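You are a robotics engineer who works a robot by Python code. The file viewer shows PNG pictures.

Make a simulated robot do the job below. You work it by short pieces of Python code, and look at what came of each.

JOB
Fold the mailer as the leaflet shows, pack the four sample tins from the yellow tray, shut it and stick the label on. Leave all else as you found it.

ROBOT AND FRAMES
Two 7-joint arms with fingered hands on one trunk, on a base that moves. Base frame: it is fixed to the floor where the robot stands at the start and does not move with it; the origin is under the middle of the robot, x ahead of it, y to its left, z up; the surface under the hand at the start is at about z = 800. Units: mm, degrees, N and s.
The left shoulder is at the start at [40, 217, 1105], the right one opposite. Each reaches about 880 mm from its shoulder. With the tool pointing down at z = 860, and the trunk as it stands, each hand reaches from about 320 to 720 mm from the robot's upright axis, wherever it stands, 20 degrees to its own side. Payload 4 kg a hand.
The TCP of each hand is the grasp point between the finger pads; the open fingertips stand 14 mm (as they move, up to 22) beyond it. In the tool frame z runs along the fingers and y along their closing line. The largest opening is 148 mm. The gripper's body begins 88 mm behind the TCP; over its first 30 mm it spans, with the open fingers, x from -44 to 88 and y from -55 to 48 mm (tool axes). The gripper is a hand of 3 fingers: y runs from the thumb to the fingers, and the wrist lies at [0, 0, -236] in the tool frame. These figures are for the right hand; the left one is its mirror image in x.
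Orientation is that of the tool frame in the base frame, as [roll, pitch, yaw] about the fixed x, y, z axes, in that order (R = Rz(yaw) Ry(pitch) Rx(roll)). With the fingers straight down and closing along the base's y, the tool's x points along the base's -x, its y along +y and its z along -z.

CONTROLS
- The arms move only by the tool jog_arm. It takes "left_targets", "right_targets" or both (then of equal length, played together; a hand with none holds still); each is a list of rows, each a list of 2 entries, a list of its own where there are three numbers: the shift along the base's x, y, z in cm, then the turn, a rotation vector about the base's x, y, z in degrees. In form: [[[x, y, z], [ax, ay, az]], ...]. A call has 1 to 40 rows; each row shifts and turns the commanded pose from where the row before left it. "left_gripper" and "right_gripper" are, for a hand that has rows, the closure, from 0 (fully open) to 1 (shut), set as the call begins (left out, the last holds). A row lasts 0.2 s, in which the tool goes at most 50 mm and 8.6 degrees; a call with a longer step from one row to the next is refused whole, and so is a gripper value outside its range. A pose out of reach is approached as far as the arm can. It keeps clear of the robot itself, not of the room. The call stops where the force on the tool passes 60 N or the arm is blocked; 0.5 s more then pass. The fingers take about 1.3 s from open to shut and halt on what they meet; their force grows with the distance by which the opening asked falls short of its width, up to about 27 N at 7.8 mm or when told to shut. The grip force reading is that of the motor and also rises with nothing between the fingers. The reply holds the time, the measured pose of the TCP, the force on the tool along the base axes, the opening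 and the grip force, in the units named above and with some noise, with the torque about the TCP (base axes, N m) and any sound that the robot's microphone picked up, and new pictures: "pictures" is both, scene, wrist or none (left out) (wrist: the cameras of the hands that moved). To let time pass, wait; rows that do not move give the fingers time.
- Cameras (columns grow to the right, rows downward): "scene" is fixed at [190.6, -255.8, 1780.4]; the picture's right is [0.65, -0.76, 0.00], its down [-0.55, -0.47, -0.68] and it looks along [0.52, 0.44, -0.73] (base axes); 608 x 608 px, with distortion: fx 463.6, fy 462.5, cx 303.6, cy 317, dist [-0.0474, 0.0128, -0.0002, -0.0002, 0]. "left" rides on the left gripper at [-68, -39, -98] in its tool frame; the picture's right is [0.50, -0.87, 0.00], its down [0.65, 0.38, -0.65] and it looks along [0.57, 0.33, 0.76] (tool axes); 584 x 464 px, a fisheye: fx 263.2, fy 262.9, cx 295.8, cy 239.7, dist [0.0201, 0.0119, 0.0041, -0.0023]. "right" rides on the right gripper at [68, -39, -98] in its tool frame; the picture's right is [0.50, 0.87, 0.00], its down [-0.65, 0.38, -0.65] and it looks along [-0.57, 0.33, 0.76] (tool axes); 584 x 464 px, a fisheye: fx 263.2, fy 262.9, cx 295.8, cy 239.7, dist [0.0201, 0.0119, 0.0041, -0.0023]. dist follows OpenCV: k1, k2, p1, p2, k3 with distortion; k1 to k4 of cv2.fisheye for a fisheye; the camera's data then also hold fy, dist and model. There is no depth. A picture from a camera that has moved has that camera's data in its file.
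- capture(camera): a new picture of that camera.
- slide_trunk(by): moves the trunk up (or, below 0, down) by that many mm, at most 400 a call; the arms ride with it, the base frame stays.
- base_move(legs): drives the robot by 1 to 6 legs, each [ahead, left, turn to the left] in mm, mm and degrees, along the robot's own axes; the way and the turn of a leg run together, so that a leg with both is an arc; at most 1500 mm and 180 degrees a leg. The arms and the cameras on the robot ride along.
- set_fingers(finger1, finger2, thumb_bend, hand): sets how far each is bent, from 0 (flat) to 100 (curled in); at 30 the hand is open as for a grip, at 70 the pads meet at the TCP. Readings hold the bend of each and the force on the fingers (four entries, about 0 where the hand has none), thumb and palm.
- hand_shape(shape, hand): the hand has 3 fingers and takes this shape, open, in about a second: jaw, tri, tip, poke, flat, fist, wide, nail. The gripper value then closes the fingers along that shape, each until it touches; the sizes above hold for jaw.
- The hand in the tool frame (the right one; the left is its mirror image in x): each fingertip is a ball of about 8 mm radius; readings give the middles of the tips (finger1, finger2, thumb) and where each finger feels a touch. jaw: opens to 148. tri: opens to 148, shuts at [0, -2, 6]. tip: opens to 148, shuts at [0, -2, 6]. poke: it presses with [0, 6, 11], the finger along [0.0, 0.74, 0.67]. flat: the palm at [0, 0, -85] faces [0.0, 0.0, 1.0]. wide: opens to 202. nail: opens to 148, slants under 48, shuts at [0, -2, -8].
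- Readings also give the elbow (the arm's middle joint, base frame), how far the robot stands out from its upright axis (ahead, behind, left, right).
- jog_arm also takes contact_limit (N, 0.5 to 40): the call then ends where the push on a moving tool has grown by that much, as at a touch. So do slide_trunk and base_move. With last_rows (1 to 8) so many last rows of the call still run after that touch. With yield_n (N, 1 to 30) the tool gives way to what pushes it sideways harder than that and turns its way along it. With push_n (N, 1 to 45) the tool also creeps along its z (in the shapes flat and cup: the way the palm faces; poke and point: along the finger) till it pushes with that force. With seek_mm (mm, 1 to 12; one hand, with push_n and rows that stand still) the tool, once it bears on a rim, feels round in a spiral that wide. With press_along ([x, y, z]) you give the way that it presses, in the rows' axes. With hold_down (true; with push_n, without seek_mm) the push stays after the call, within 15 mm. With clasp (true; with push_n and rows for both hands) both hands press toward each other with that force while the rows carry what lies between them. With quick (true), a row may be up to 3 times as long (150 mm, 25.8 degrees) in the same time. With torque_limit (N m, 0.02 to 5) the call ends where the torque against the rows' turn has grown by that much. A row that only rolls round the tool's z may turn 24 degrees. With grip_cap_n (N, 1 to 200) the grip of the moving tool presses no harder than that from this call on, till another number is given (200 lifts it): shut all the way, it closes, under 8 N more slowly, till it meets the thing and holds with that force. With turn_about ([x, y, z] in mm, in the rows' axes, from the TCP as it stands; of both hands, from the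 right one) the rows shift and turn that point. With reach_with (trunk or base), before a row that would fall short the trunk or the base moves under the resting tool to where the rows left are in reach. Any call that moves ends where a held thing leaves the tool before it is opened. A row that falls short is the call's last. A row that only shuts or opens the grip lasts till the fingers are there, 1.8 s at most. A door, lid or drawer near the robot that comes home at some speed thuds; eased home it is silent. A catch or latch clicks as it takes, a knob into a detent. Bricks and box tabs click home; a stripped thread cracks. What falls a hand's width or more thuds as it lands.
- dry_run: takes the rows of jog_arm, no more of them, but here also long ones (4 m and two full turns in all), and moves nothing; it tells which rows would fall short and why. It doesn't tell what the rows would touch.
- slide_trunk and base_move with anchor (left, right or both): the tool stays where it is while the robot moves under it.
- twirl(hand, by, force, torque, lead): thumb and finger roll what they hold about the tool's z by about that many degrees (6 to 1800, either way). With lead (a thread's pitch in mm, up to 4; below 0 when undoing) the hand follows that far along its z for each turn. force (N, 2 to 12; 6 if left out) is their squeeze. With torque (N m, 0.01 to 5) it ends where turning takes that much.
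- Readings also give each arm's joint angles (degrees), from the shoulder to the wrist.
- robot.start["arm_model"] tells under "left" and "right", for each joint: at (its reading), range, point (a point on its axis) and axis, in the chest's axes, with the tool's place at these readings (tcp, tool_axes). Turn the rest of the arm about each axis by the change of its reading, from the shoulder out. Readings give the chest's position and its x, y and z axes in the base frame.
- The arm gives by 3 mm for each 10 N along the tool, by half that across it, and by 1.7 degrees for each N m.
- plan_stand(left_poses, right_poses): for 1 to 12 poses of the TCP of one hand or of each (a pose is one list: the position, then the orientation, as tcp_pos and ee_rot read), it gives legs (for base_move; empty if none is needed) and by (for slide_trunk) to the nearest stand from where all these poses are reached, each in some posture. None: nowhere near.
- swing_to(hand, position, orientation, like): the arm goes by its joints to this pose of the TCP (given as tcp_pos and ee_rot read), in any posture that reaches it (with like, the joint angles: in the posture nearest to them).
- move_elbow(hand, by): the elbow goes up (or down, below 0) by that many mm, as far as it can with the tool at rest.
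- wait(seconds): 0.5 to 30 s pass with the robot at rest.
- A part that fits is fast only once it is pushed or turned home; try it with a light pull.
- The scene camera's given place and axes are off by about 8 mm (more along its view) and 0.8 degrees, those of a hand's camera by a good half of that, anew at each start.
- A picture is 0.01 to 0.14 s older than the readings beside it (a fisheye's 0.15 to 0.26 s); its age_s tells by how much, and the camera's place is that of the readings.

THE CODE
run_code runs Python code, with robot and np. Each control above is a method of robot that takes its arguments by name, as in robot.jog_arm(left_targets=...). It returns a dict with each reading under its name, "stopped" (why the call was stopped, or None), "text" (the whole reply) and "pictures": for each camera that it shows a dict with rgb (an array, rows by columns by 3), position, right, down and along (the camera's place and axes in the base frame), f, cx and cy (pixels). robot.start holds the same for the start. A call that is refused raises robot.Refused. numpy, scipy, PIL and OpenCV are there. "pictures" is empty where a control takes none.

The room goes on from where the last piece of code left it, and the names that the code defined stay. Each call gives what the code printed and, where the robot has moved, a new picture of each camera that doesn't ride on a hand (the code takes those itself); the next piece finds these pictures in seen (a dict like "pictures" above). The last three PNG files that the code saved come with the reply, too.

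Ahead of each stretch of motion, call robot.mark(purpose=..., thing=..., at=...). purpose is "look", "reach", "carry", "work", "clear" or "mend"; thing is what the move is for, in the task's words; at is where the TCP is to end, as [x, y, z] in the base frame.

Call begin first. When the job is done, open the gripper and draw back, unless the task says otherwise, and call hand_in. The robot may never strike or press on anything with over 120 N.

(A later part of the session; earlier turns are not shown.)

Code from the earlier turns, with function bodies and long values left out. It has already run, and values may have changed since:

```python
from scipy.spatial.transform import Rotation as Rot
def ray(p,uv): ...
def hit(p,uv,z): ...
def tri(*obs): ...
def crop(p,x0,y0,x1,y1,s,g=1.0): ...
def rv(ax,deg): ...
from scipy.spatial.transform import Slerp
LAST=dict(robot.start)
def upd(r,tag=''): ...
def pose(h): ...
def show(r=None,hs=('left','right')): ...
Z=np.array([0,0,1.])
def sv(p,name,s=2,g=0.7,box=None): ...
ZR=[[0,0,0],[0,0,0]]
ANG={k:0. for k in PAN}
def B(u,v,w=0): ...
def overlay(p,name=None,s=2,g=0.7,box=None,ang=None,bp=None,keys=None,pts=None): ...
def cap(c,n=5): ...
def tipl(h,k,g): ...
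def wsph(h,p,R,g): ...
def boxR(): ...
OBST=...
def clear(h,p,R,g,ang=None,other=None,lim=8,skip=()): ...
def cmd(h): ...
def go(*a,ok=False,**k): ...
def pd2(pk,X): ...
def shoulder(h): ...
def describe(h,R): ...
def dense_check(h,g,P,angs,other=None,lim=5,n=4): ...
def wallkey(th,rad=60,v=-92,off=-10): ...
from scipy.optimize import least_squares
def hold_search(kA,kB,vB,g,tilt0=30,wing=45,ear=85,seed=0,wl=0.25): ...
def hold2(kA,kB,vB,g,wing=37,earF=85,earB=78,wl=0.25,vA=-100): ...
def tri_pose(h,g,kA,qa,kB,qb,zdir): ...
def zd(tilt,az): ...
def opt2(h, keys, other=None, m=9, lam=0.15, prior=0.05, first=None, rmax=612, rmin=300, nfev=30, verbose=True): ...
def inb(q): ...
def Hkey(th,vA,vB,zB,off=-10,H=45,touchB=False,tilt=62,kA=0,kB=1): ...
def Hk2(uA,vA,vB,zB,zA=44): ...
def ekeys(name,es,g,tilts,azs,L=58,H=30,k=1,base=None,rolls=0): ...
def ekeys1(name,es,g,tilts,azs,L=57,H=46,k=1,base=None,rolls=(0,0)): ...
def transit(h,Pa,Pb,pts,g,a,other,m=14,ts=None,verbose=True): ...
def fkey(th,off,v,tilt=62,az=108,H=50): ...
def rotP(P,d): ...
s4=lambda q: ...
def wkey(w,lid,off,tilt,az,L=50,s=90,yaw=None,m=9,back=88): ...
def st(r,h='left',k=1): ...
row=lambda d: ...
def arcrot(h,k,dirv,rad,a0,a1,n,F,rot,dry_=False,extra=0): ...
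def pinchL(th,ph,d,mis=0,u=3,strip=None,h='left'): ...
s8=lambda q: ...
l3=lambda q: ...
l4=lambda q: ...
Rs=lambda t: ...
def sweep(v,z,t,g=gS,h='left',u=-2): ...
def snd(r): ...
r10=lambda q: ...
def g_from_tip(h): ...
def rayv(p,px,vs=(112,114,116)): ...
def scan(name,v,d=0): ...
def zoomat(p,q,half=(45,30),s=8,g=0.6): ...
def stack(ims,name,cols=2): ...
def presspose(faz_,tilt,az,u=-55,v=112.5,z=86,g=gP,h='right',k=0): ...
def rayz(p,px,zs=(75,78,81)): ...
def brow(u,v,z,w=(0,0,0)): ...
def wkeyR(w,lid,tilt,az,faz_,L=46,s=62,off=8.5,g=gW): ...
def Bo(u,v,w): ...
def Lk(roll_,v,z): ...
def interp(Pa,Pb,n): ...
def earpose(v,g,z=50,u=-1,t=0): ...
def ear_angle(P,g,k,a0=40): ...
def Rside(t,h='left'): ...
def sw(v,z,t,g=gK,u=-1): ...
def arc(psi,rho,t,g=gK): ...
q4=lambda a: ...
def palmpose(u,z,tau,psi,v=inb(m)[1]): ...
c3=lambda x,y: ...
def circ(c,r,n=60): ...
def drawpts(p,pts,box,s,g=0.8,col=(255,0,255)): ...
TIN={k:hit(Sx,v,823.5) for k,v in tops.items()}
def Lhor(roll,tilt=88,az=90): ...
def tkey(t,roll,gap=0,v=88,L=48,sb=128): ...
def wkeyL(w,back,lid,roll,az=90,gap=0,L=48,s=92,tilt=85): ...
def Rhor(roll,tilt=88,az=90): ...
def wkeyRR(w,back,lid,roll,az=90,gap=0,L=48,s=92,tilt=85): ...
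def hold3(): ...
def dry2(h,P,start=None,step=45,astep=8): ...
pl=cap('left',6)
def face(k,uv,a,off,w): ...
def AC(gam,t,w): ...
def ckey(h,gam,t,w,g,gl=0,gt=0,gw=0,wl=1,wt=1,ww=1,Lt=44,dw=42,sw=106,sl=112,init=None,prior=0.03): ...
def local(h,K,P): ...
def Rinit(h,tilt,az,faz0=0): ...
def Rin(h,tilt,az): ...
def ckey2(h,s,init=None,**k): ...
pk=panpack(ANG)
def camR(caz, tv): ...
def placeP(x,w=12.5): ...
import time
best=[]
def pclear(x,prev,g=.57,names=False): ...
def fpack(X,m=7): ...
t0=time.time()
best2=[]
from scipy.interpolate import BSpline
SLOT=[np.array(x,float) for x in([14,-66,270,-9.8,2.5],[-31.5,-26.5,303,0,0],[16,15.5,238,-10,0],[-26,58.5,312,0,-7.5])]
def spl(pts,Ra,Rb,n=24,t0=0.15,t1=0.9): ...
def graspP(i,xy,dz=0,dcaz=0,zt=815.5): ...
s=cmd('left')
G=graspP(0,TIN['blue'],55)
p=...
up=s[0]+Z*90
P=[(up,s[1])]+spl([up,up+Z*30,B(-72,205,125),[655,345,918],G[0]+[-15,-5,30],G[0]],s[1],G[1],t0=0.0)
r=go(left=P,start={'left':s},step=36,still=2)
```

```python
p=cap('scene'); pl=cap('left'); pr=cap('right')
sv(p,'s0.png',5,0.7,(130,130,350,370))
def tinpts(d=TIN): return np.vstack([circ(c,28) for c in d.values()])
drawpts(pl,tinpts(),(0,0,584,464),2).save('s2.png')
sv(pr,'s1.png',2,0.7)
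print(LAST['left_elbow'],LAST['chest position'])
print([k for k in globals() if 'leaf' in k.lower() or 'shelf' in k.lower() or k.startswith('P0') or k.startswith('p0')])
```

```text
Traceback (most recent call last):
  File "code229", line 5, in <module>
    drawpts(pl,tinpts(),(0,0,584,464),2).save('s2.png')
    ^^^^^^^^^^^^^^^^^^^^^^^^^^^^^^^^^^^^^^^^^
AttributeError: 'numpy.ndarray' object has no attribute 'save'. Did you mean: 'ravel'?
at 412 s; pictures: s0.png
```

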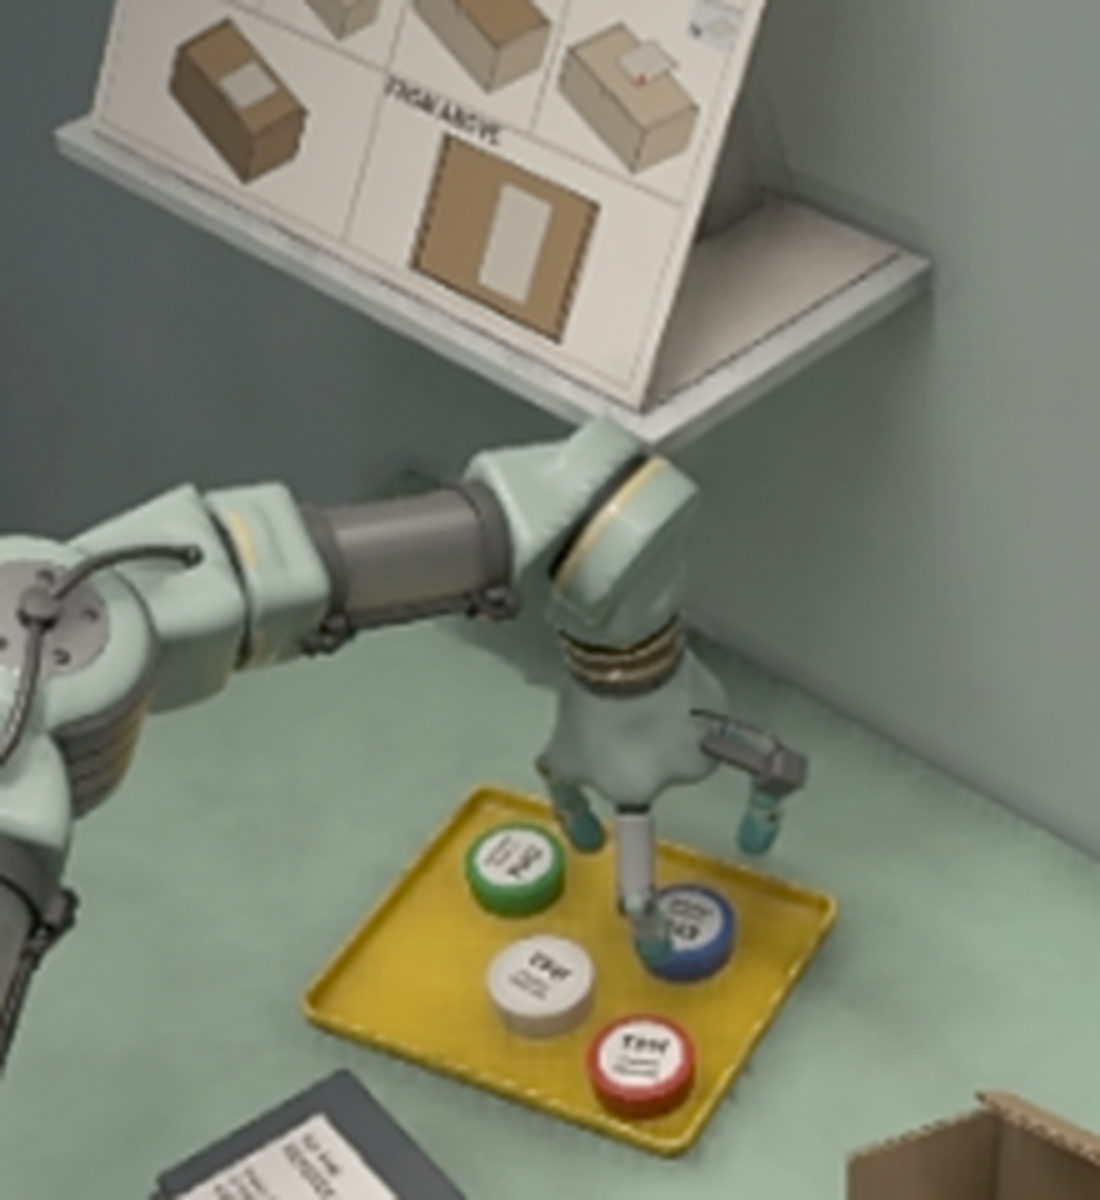

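```python
def px5(x,y): return (x/5+130-0.4,y/5+130-0.4)
o=np.array(p['position'])
for xw in (1000,1015,1030):
    d=ray(p,px5(930,262)); d=d[1] if isinstance(d,tuple) else d
    q=o+d*(xw-o[0])/d[0]; print('wall',xw,'back corner',q.round(),'front R',np.round(hit(p,px5(655,428),q[2])),'front L',np.round(hit(p,px5(55,132),q[2])))
    f=hit(p,px5(655,428),q[2]); d=ray(p,px5(655,450)); d=d[1] if isinstance(d,tuple) else d
    print('   underside z',(o+d*(f[0]-o[0])/d[0]).round())
pp,R=pose('left'); print('wrist',(pp-236*R[:,2]).round(),'elbow',LAST['left_elbow'])
from PIL import Image
Image.fromarray(drawpts(pl,tinpts(),(0,0,584,464),2)).save('s2.png')
sv(pr,'s1.png',2,0.7)
p0=robot.start['pictures']['scene']
a=crop(p0,130,20,330,230,3); b=crop(p,130,20,330,230,3)
stack([a,b],'s0.png')
```

```text
wall 1000 back corner [1000.  373. 1162.] front R [ 810.  380. 1162.] front L [ 802.  814. 1162.]
   underside z [ 810.  381. 1150.]
wall 1015 back corner [1015.  385. 1151.] front R [ 821.  392. 1151.] front L [ 813.  833. 1151.]
   underside z [ 821.  393. 1138.]
wall 1030 back corner [1030.  396. 1139.] front R [ 833.  403. 1139.] front L [ 825.  853. 1139.]
   underside z [ 833.  404. 1126.]
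wrist [ 777.  390. 1124.] elbow [504.1, 434.1, 1179.8]
at 412 s; pictures: s2.png, s1.png, s0.png
```

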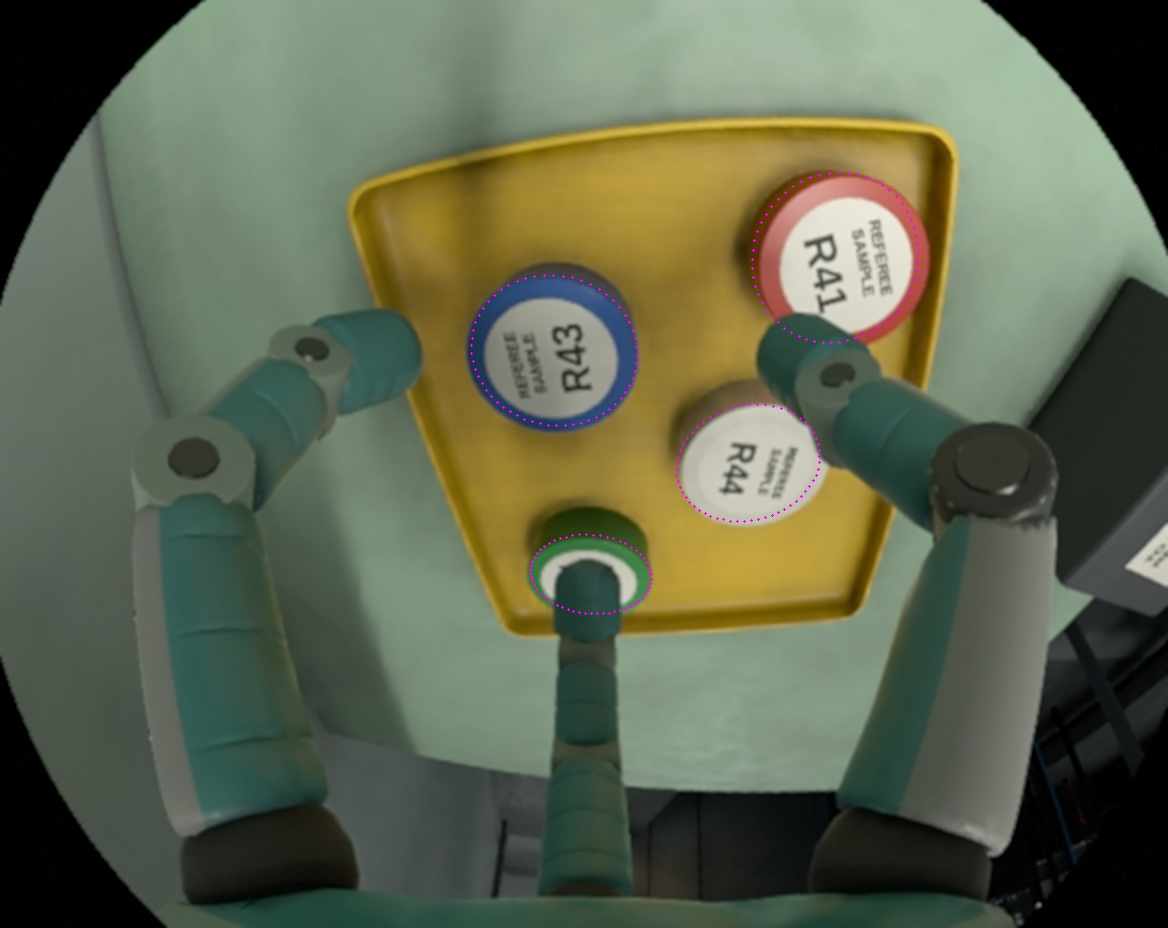

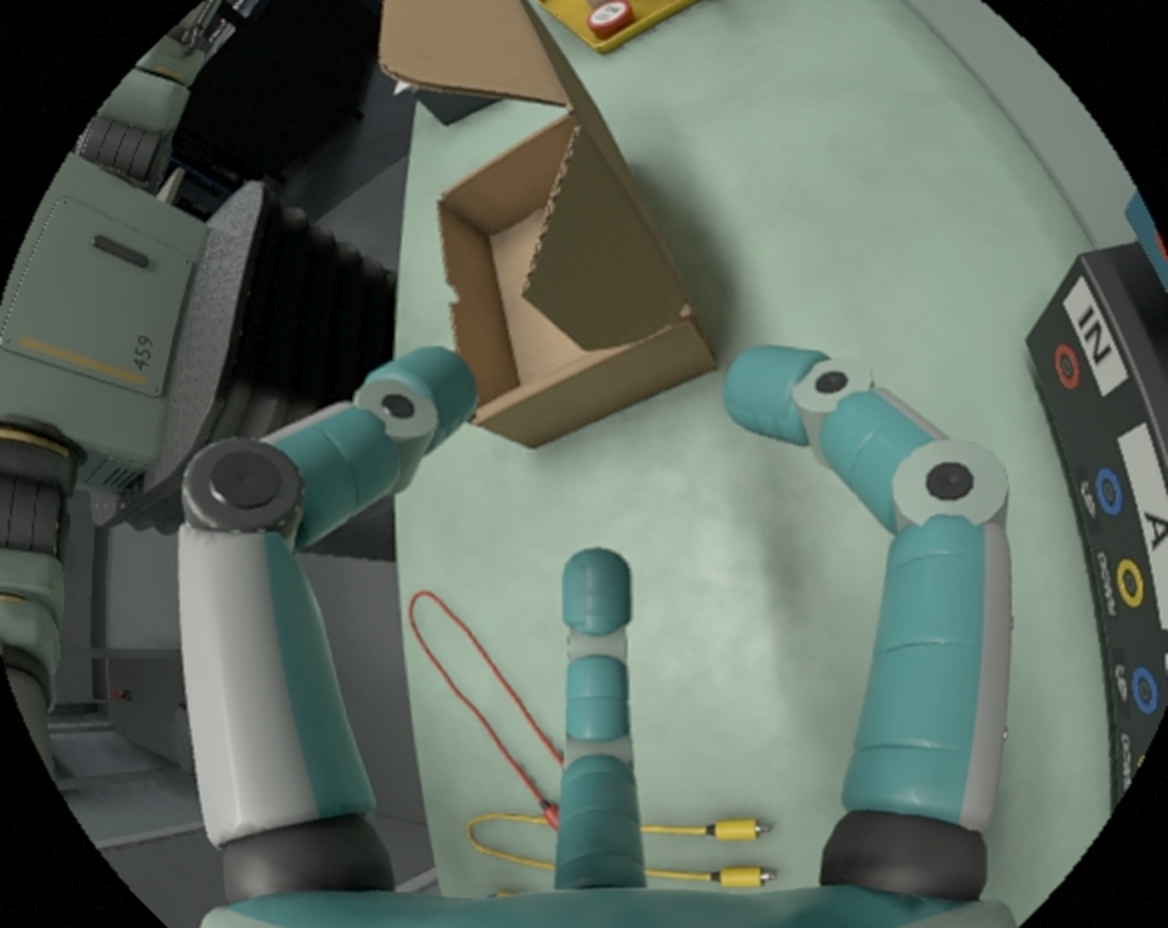

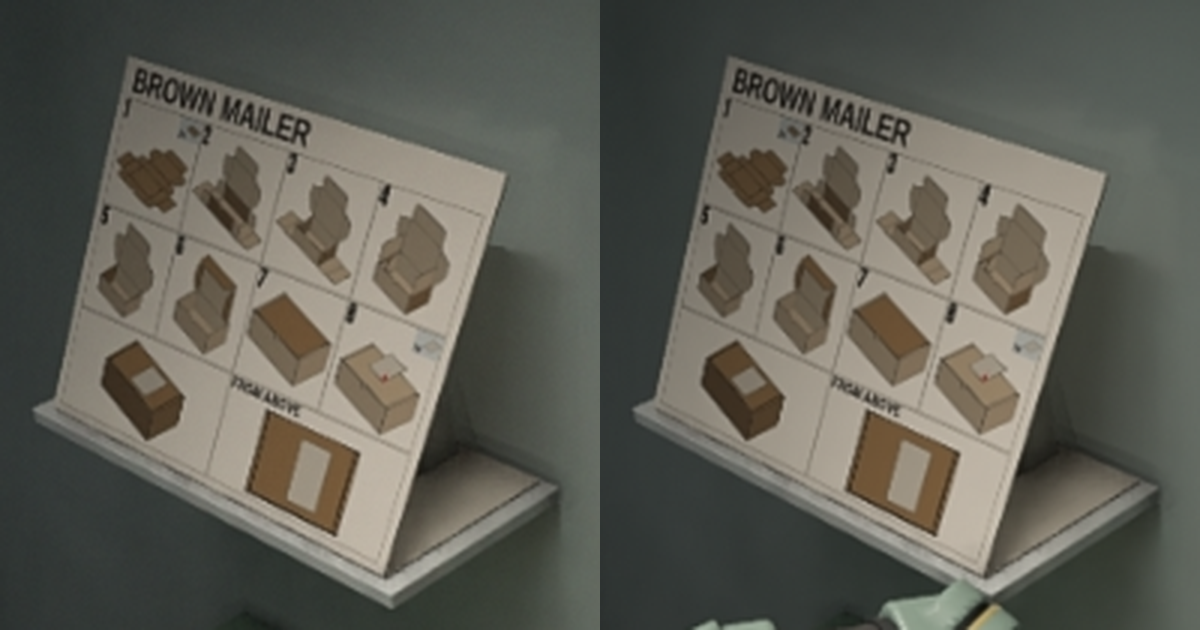

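```python
OBST['shelf']=([815,385,1136],[1020,850,1550])
def fitcirc(pic,pxs,z):
    Q=np.array([hit(pic,(x/2-0.25,y/2-0.25),z)[:2] for x,y in pxs]); Amat=np.c_[2*Q,np.ones(len(Q))]; so=np.linalg.lstsq(Amat,(Q**2).sum(1),rcond=None)[0]
    return so[:2].round(1),round(float(np.sqrt(so[2]+so[0]**2+so[1]**2)),1)
PLT=pl
print('blue',fitcirc(pl,[(469,352),(555,430),(638,355),(555,274),(495,410),(612,408)],823.5))
print('red',fitcirc(pl,[(759,265),(845,172),(929,265),(905,198),(900,325),(785,200)],823.5))
print('white',fitcirc(pl,[(679,470),(745,526),(760,404),(700,512),(805,505),(705,420)],823.5))
print('green',fitcirc(pl,[(529,572),(652,577),(590,535),(545,603),(635,606),(550,543)],823.5))
for q in [(940,122),(957,150),(800,117),(600,128),(365,182),(349,210),(945,300),(900,480),(865,610),(850,617),(520,635),(503,622),(440,480)]: print(q,hit(pl,(q[0]/2,q[1]/2),815).round())
s=pose('left'); G=graspP(0,TIN['blue'],0,zt=816)
P=spl([s[0],s[0]+[-3,0,-22],G[0]+[-3,0,34],G[0]+[0,0,24],G[0]],s[1],G[1],n=10,t0=0,t1=0.7)
for q,R in P: print(q.round(),(q-236*R[:,2]).round(),clear('left',q,R,.52,ANG,None,12,skip=('tray1','tray2')), 'tips',[round(float((q+R@tipl('left',k,.52))[2])) for k in range(3)])
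print(dry2('left',P))
```

```text
blue (array([813.4, 391.3]), 29.0)
red (array([724.9, 341.7]), 29.3)
white (array([732.1, 424.7]), 29.8)
green (array([787.2, 500.2]), 29.0)
(940, 122) [704. 288. 815.]
(957, 150) [695. 294. 815.]
(800, 117) [749. 301. 815.]
(600, 128) [807. 316. 815.]
(365, 182) [881. 338. 815.]
(349, 210) [887. 347. 815.]
(945, 300) [679. 345. 815.]
(900, 480) [661. 424. 815.]
(865, 610) [633. 513. 815.]
(850, 617) [639. 520. 815.]
(520, 635) [819. 568. 815.]
(503, 622) [829. 558. 815.]
(440, 480) [858. 460. 815.]
[793. 384. 881.] [ 776.  390. 1116.] ['SHELF/wrist -15'] tips [878, 874, 873]
[794. 385. 874.] [ 776.  390. 1109.] ['SHELF/wrist -11'] tips [871, 866, 866]
[796. 386. 867.] [ 777.  391. 1102.] ['SHELF/wrist -7'] tips [865, 860, 859]
[800. 387. 861.] [ 779.  391. 1096.] ['SHELF/wrist -4'] tips [859, 854, 853]
[805. 389. 856.] [ 783.  392. 1091.] ['SHELF/wrist -3'] tips [854, 849, 847]
[809. 390. 851.] [ 786.  393. 1085.] ['SHELF/wrist 0'] tips [849, 844, 842]
[811. 390. 844.] [ 787.  393. 1078.] ['SHELF/wrist 6'] tips [842, 837, 835]
[812. 390. 836.] [ 788.  393. 1071.] [] tips [835, 829, 827]
[812. 390. 829.] [ 788.  393. 1064.] [] tips [827, 822, 820]
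[812. 390. 822.] [ 788.  393. 1057.] ['table/f2T 5'] tips [820, 815, 813]
every row is in reach
at 412 s; pictures: scene
```

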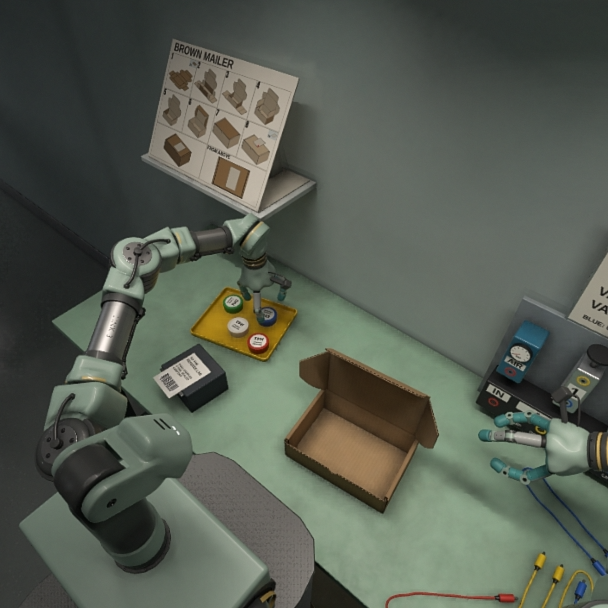

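```python
p=cap('scene')
Image.fromarray(crop(p,215,290,285,360,14,0.8)).save('s0.png')
Image.fromarray(crop(PLT,225,75,475,325,4,0.8)).save('s1.png')
```

```text
at 412 s; pictures: s0.png, s1.png
```

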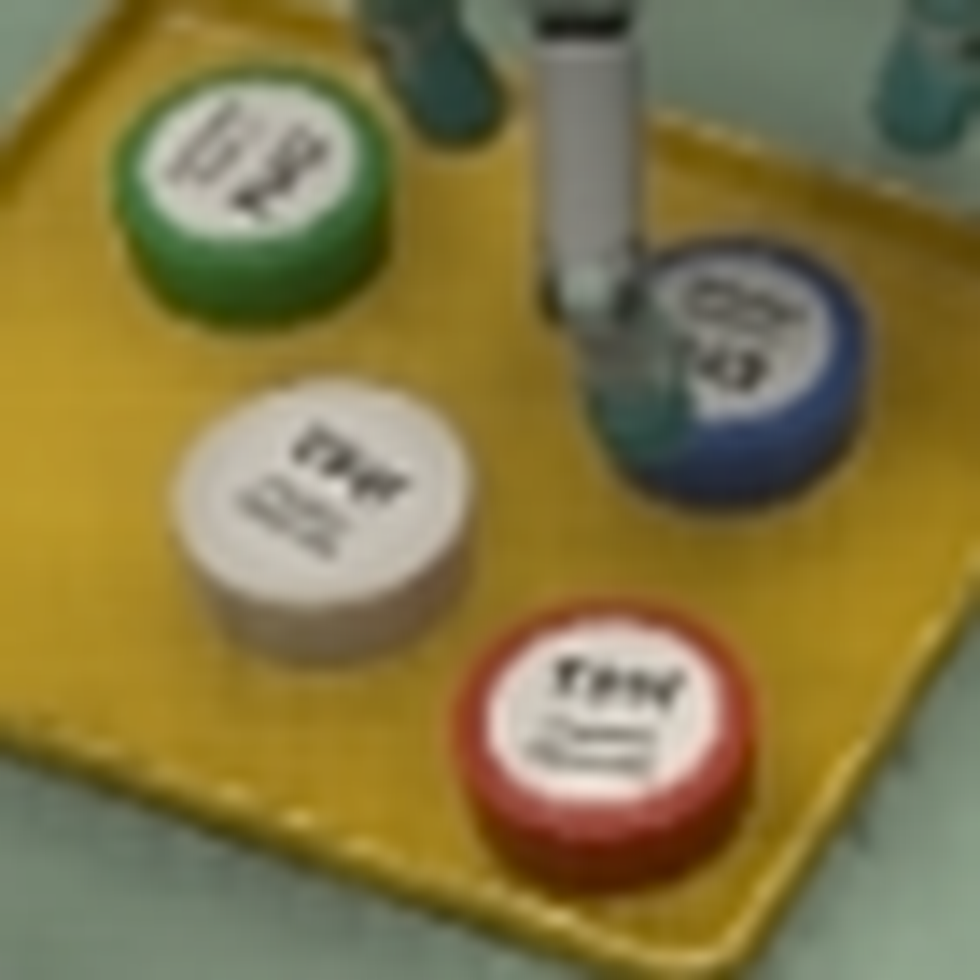

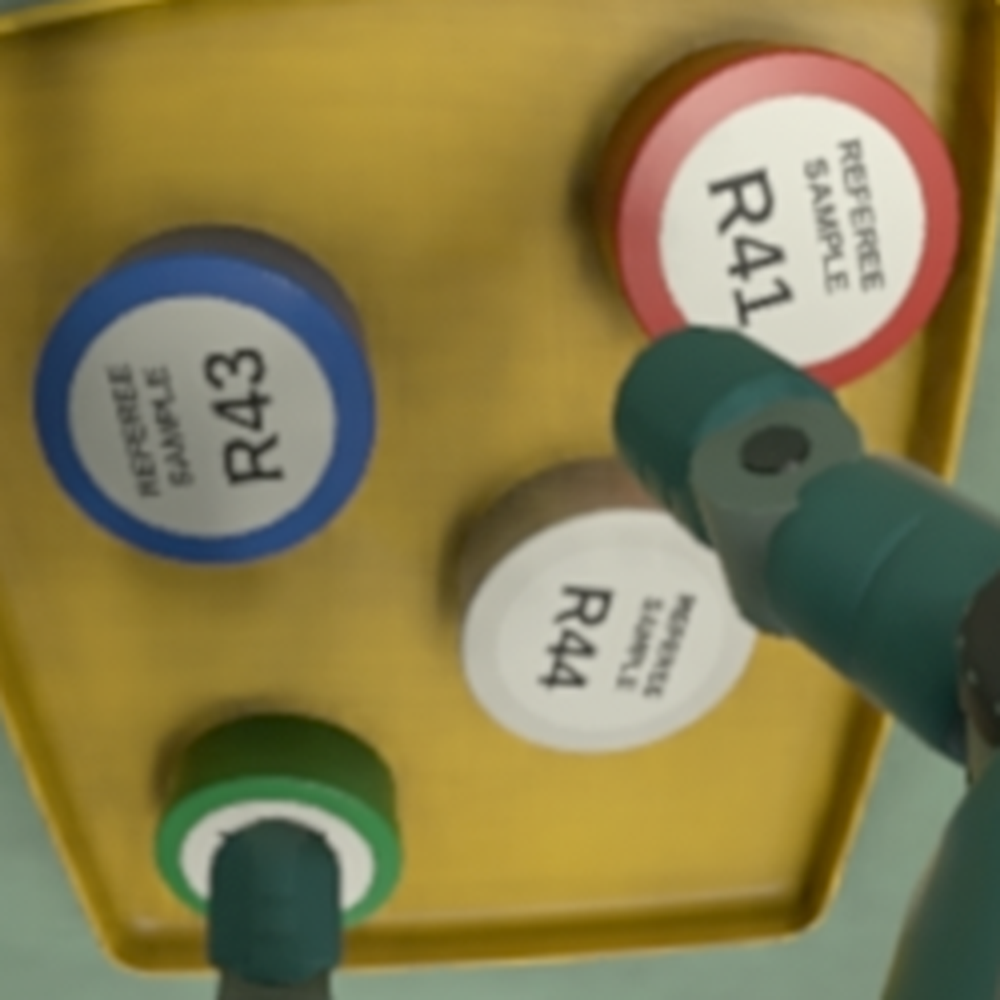

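```python
sc=lambda x,y:(215+x/14-0.5,290+y/14-0.5); lc=lambda x,y:(225+x/4-0.5,75+y/4-0.5)
obs={'red':((605,710),(793,230)),'white':((323,490),(612,630)),'green':((250,160),(277,868)),'blue':((722,338),(203,415))}
for k,(a,b) in obs.items(): print(k,tri((p,sc(*a)),(PLT,lc(*b))))
# side height from the hand camera: green top edge (277,776) and foot (285,714); white (610,508),(590,458)
for top,foot in(((277,776),(285,714)),((590,510),(570,462))):
    for zt in(823.5,826,828):
        q=hit(PLT,lc(*top),zt); o=np.array(PLT['position']); d=ray(PLT,lc(*foot)); d=d[1] if isinstance(d,tuple) else d
        t=np.linalg.norm(q[:2]-o[:2])/np.linalg.norm(d[:2]); print(zt,'foot z',(o+t*d)[2].round(1),end=' | ')
    print()
print(PLT['position'])
```

```text
red (array([727.24, 340.73, 826.88]), [np.float64(0.07994196263622369), np.float64(0.08497687053775231)])
white (array([733.28, 422.06, 825.04]), [np.float64(0.6103762268602715), np.float64(0.6114349566453722)])
green (array([787.6 , 498.58, 826.56]), [np.float64(0.5044235184106086), np.float64(0.5064632289166618)])
blue (array([812.93, 389.8 , 826.28]), [np.float64(0.14785306641813345), np.float64(0.15273940981764228)])
823.5 foot z 803.4 | 826 foot z 806.3 | 828 foot z 808.5 | 
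823.5 foot z 805.1 | 826 foot z 807.9 | 828 foot z 810.1 | 
[797.84 312.58 982.21]
at 412 s; pictures: none, as the robot has not moved
```

```python
TIN={'red':np.array([726.5,341,826.]),'white':np.array([733,423.5,826.]),'green':np.array([787.4,499,826.]),'blue':np.array([813,390.3,826.])}
s=pose('left'); G=graspP(0,TIN['blue'],0,zt=817)
P=spl([s[0],s[0]+[-7,0,-24],G[0]+[-3,0,34],G[0]+[0,0,24],G[0]],s[1],G[1],n=12,t0=0.1,t1=0.7)
robot.mark(purpose='reach',thing='blue sample tin',at=[float(x) for x in G[0]])
r=go(left=P,lg=0.5,step=11,still=2)
show(r,('left',)); snd(r)
pl=cap('left'); p=cap('scene')
def tinpts(d=None): return np.vstack([circ(c,28.7) for c in (d or TIN).values()])
Image.fromarray(drawpts(pl,tinpts(),(0,0,584,464),2)).save('s2.png')
```

```text
stopped: None | clock 414.3
left p [815.1, 390.5, 823.1] rot [175.9, 4.3, 127.4] F [-0.3, 0.4, 0.2] T [-0.02, 0.02, -0.01] w 73.9 gf 0.1 ff [0.0, 0.1, 0.1, 0.1, 0.0, 0.1]
   tips [[857.0, 372.0, 822.7], [809.6, 434.6, 816.5], [780.4, 362.6, 813.7]] q [98.6, 39.3, -121.9, 57.7, -91.8, 77.6, -151.0] bend [50.0, 50.0, 50.0]
   > left_mean force: [0.29, 0.0, 0.1]
   > right_mean force: [0.11, -0.22, -0.16]
   > left joints allow a turn about the tool's z of: [20.0, -320.0]
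   > the left wrist leant on something, up to 14 N
   > stops so far: 1
at 414 s; pictures: scene, s2.png
```

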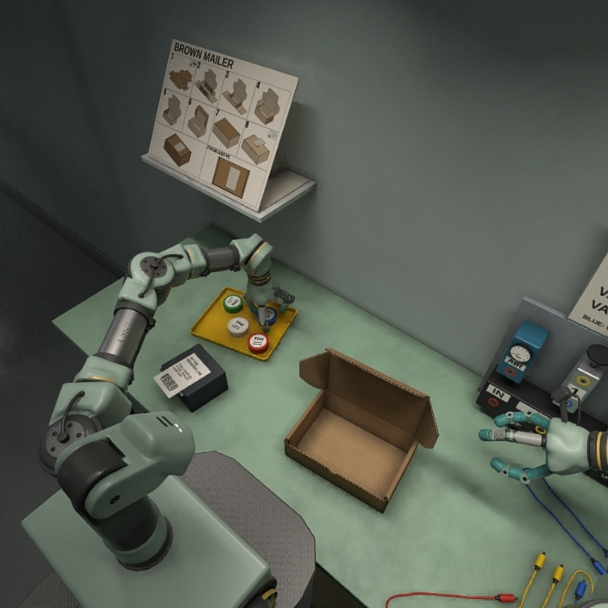

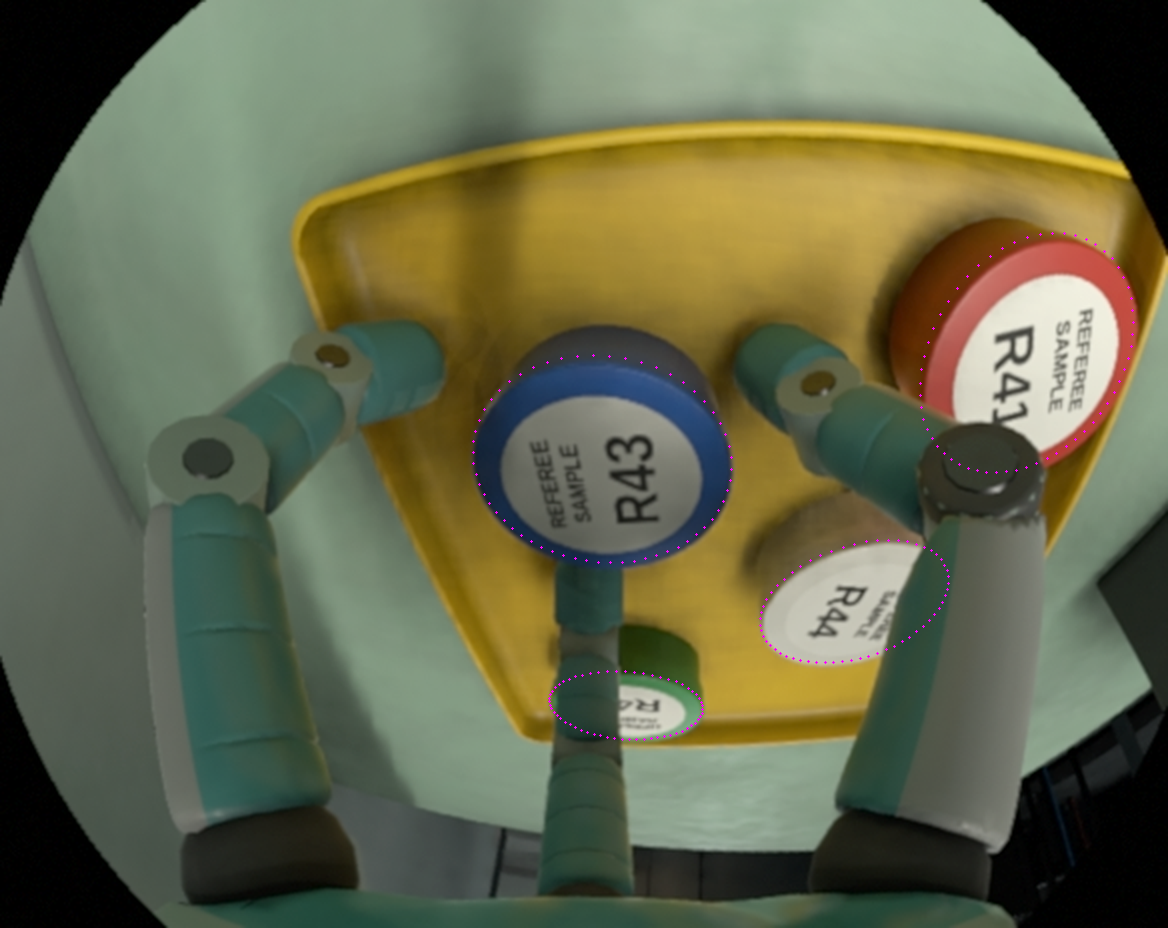

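```python
robot.mark(purpose='reach',thing='blue sample tin',at=[813.,391.,823.])
r=upd(robot.jog_arm(left_targets=[[[-0.25,0.1,0],[0,0,0]],ZR,ZR],left_gripper=1.0,grip_cap_n=12))
show(r,('left',)); snd(r)
def carryP(i,s,wtop=112,wend=24):
    x=SLOT[i]; Pp=placeP(x,wend); Pt=placeP(x,wtop)
    mid=[min(s[0][0]-25,735),min(s[0][1]-40,330),885]
    pts=[s[0],s[0]+[0,0,26],s[0]+[-8,-4,36],mid,B(-62,215,125),B(-45,max(90,x[1]+60),128),Pt[0]+Z*14+boxR()@[-4,8,0],Pt[0]-Z*25,Pp[0]+Z*30,Pp[0]]
    return spl(pts,s[1],Pp[1],n=44,t0=0.12,t1=0.72)
s=pose('left'); P=carryP(0,s)
dense_check('left',.62,[s]+P,ANG,('right',)+pose('right')+(.56,),12,1)
for q,R in P[::2]: print(q.round(),inb(q+6*R[:,2]).round(),(q-236*R[:,2]).round())
print(dry2('left',P))
```

```text
stopped: None | clock 415.4
left p [810.9, 392.1, 822.3] rot [175.9, 4.3, 127.3] F [0.2, 0.0, -0.1] T [0.02, 0.02, 0.03] w 52.5 gf 8.2 ff [1.5, 1.6, 0.0, 0.0, 2.3, 0.1]
   tips [[845.7, 379.1, 819.6], [806.8, 427.8, 815.5], [784.1, 371.8, 814.0]] q [99.0, 39.9, -122.0, 58.9, -92.1, 77.4, -150.4] bend [55.0, 55.0, 57.0]
   > left_mean force: [-0.16, -0.01, 0.06]
   > left_touch: [[-24.5, 16.2, 6.1], [25.2, 15.4, 5.1], [0.5, -27.2, 5.3]]
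   > right_mean force: [0.04, 0.11, -0.19]
   > left joints allow a turn about the tool's z of: [20.0, -320.0]
   > stops so far: 1
{'0:TRAY1/f2T': -4.0, '0:TRAY2/f1T': -2.0, '0:SHELF/wrist': 11.0, '1:TRAY1/f2T': 11.0, '1:SHELF/wrist': 2.0, '2:SHELF/wrist': 4.0, '3:SHELF/wrist': 11.0, '40:tuck/wrist': 8.0, '41:tuck/wrist': 8.0, '42:tuck/wrist': 6.0, '42:stripR/f2p': 9.0, '42:inR/f2p': 8.0, '43:base/f2T': 11.0, '43:tuck/wrist': 7.0, '43:stripR/f0p': 10.0, '43:inR/f2p': 7.0}
[810. 392. 839.] [235. 397.  31.] [ 786.  395. 1073.]
[792. 379. 861.] [216. 386.  53.] [ 768.  382. 1096.]
[768. 359. 871.] [189. 369.  63.] [ 744.  362. 1106.]
[744. 338. 879.] [162. 352.  71.] [ 719.  342. 1114.]
[719. 318. 886.] [135. 335.  78.] [ 694.  321. 1121.]
[694. 297. 893.] [107. 318.  85.] [ 668.  301. 1127.]
[669. 276. 899.] [ 80. 300.  91.] [ 641.  280. 1133.]
[644. 255. 904.] [ 53. 282.  96.] [ 615.  259. 1139.]
[621. 232. 910.] [ 27. 263. 102.] [ 590.  237. 1144.]
[599. 208. 915.] [  2. 242. 107.] [ 566.  213. 1149.]
[580. 182. 920.] [-21. 218. 112.] [ 545.  186. 1153.]
[566. 152. 924.] [-38. 190. 116.] [ 529.  157. 1157.]
[562. 120. 927.] [-46. 159. 119.] [ 523.  124. 1160.]
[566.  87. 929.] [-46. 126. 121.] [ 527.   92. 1162.]
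[577.  56. 930.] [-40.  94. 122.] [ 536.   61. 1162.]
[589.  25. 931.] [-31.  62. 123.] [ 548.   30. 1163.]
[603.  -5. 931.] [-21.  30. 123.] [ 562.    0. 1163.]
[618. -34. 931.] [-11.  -1. 123.] [ 577.  -29. 1163.]
[633. -63. 927.] [  1. -32. 119.] [ 592.  -58. 1160.]
[647. -89. 913.] [ 11. -59. 105.] [ 605.  -84. 1146.]
[650. -95. 881.] [ 14. -65.  74.] [ 609.  -90. 1114.]
[651. -96. 848.] [ 14. -66.  41.] [ 609.  -91. 1081.]
every row is in reach
at 415 s; pictures: scene
```

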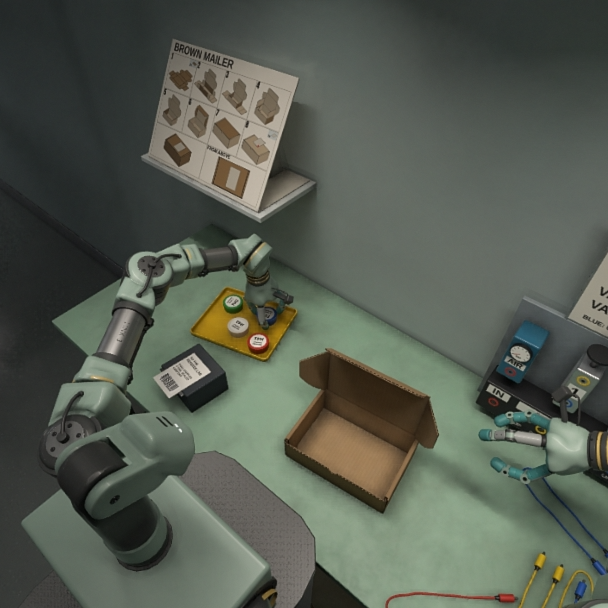

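```python
p=cap('scene'); pr=cap('right')
overlay(p,'s1.png',4,0.7,(220,280,500,560))
overlay(pr,'s2.png',4,0.7,(150,0,400,250))
rr=robot.capture(camera='left'); print({k:rr[k] for k in rr if 'left' in k and ('force' in k or 'open' in k)})
```

```text
{}
at 415 s; pictures: s1.png, s2.png
```

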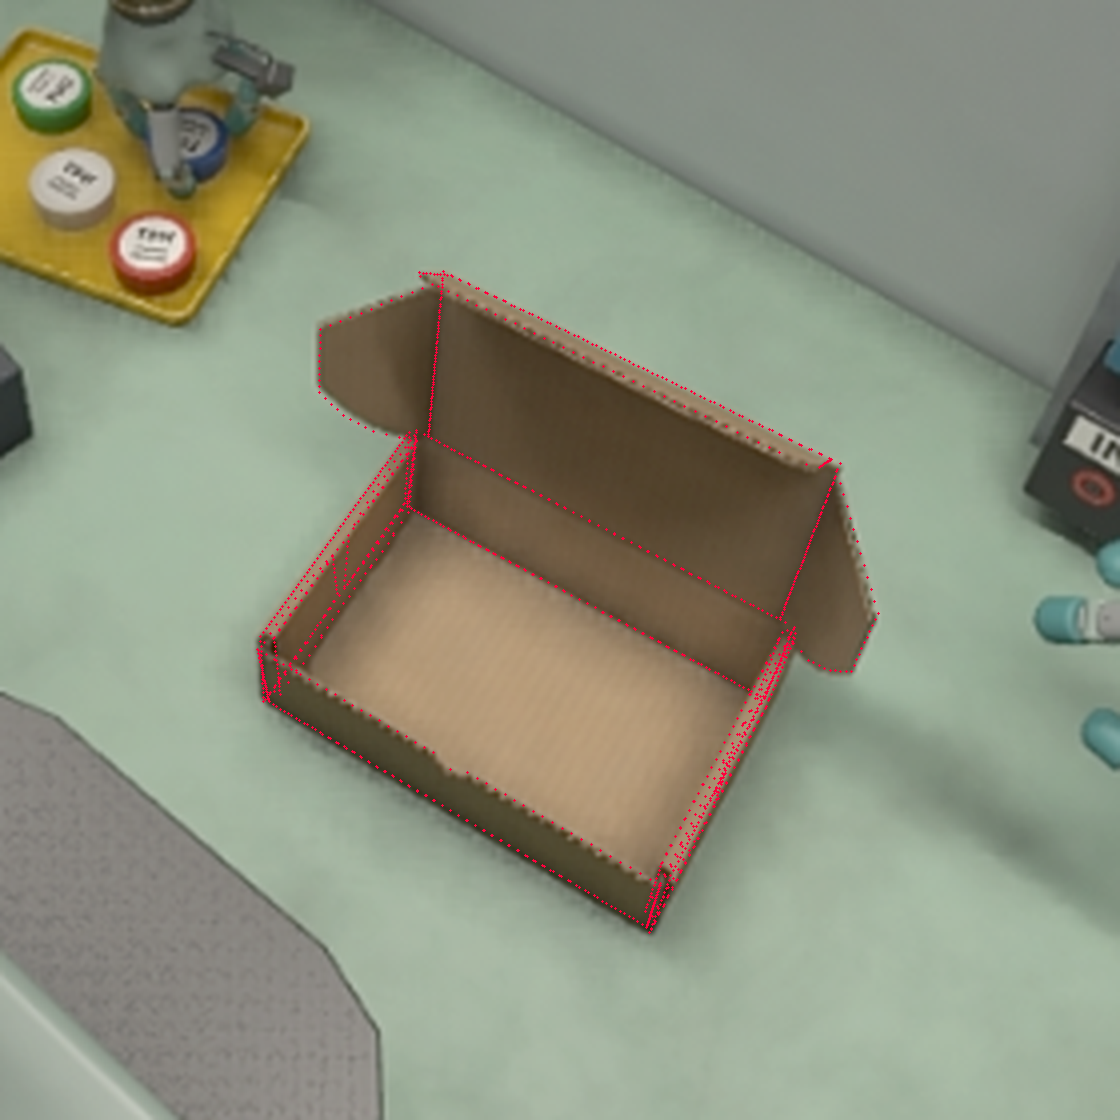

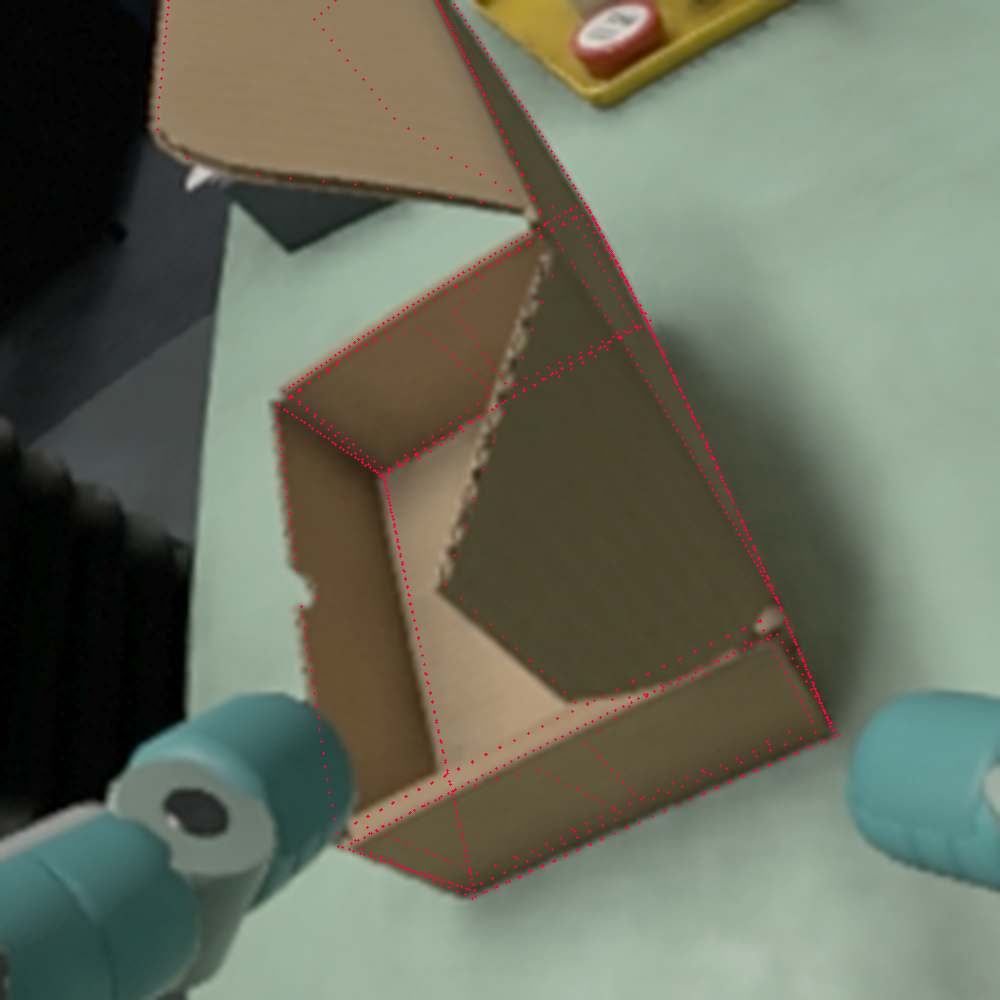

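```python
robot.mark(purpose='carry',thing='blue sample tin',at=[float(x) for x in placeP(SLOT[0],14)[0]])
r=go(left=P,step=30,still=3)
show(r,('left',)); snd(r)
pl=cap('left'); p=cap('scene')
overlay(p,'s1.png',4,0.7,(220,280,500,560))
overlay(pl,'s2.png',2,0.7)
```

```text
stopped: None | clock 422.0
left p [649.8, -96.4, 833.3] rot [172.7, 6.6, 127.1] F [0.2, 0.0, -0.2] T [0.0, 0.0, 0.02] w 53.2 gf 11.9 ff [10.1, 11.1, 0.1, 0.0, 9.6, 0.1]
   tips [[682.4, -109.9, 833.2], [645.9, -62.5, 826.5], [625.3, -116.6, 824.4]] q [102.0, -3.6, -113.0, 91.9, -110.9, 77.8, -69.3] bend [56.0, 56.0, 56.0]
   > left_mean force: [-0.01, 0.03, -0.65]
   > left_touch: [[-25.4, 15.3, 4.3], [24.5, 14.4, 5.5], [0.3, -26.6, 5.1]]
   > right_mean force: [0.26, -0.02, -0.03]
   > left joints allow a turn about the tool's z of: [100.0, -270.0]
   > stops so far: 1
at 422 s; pictures: scene, s1.png, s2.png
```

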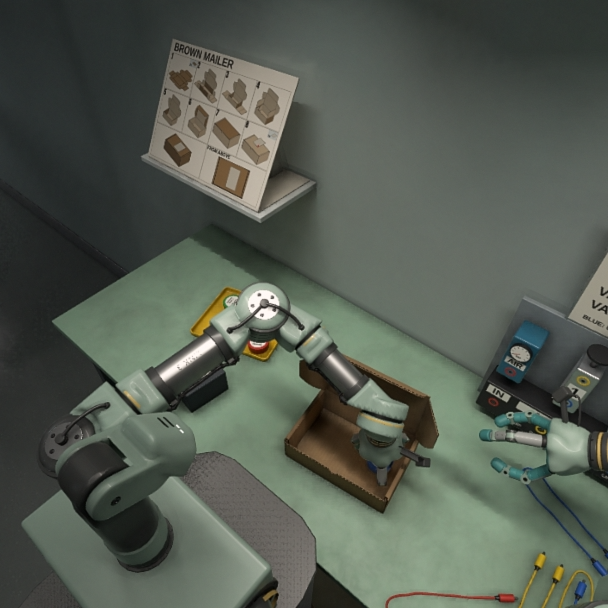

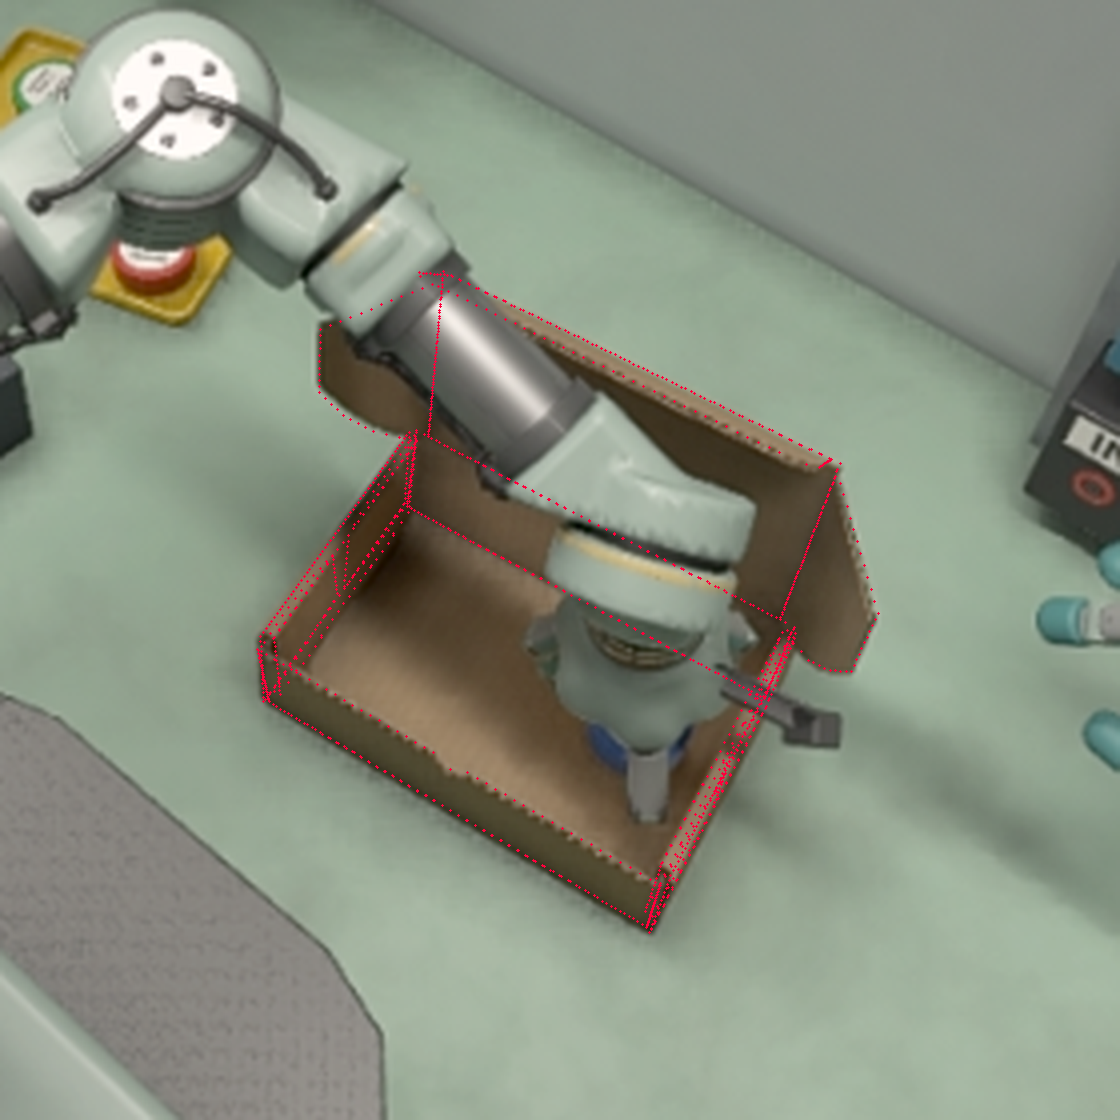

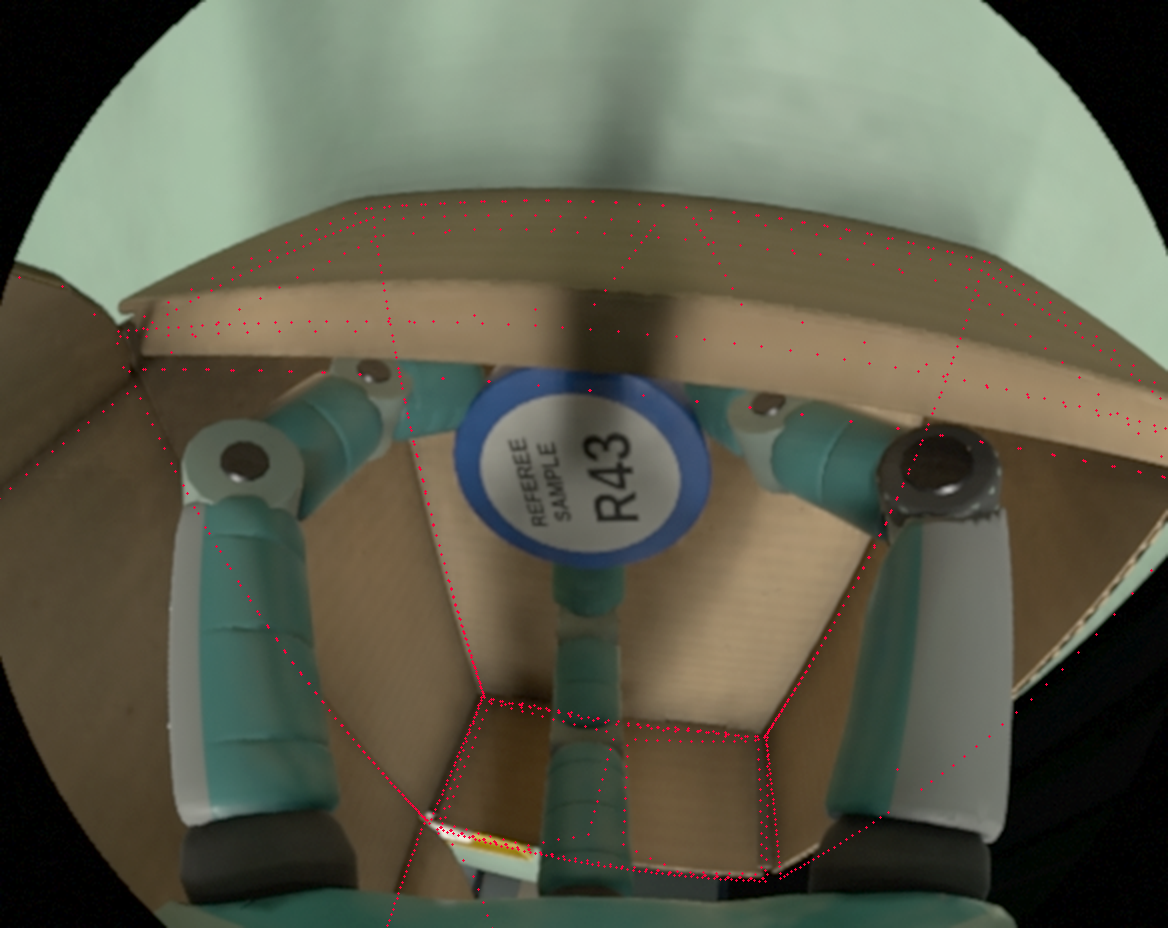

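```python
def setdown(mm=16):
    r=upd(robot.jog_arm(left_targets=[[[0,0,-mm/40],[0,0,0]]]*4,contact_limit=2.0)); show(r,('left',)); snd(r); return r
def outP(i,G,over):
    s=pose('left'); x=inb(s[0])
    pts=[s[0],s[0]+Z*35,s[0]+Z*75,s[0]+Z*112+boxR()@[-4,8,0],B(-45,max(90,x[1]+60),128),B(-62,215,125)]+over+[G[0]+[-6,-3,14],G[0]]
    return spl(pts,s[1],G[1],n=40,t0=0.25,t1=0.9)
r=setdown()
```

```text
stopped: stopped in row 4 (left hand): the force on the tool changed by as much as was asked; the commanded pose now lies on the row's line, as far along as the tool got | clock 423.4
left p [650.0, -96.2, 822.6] rot [172.7, 6.6, 127.2] F [-0.4, 0.0, 0.3] T [-0.01, 0.02, -0.01] w 53.9 gf 12.3 ff [10.1, 10.1, 0.1, 0.1, 9.9, 0.0]
   tips [[682.6, -109.6, 822.5], [647.2, -62.9, 816.2], [626.3, -115.5, 814.3]] q [100.9, -3.7, -113.7, 91.5, -111.5, 77.0, -68.9] bend [56.0, 56.0, 56.0]
   > left_touch: [[-24.8, 16.1, 4.4], [25.2, 13.8, 4.5], [0.5, -26.7, 4.7]]
   > left joints allow a turn about the tool's z of: [100.0, -270.0]
   > stops so far: 1
   > stopped in row 4 (left hand): the force on the tool changed by as much as was asked; the commanded pose now lies on the row's line, as far along as the tool got
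at 423 s; pictures: scene
```

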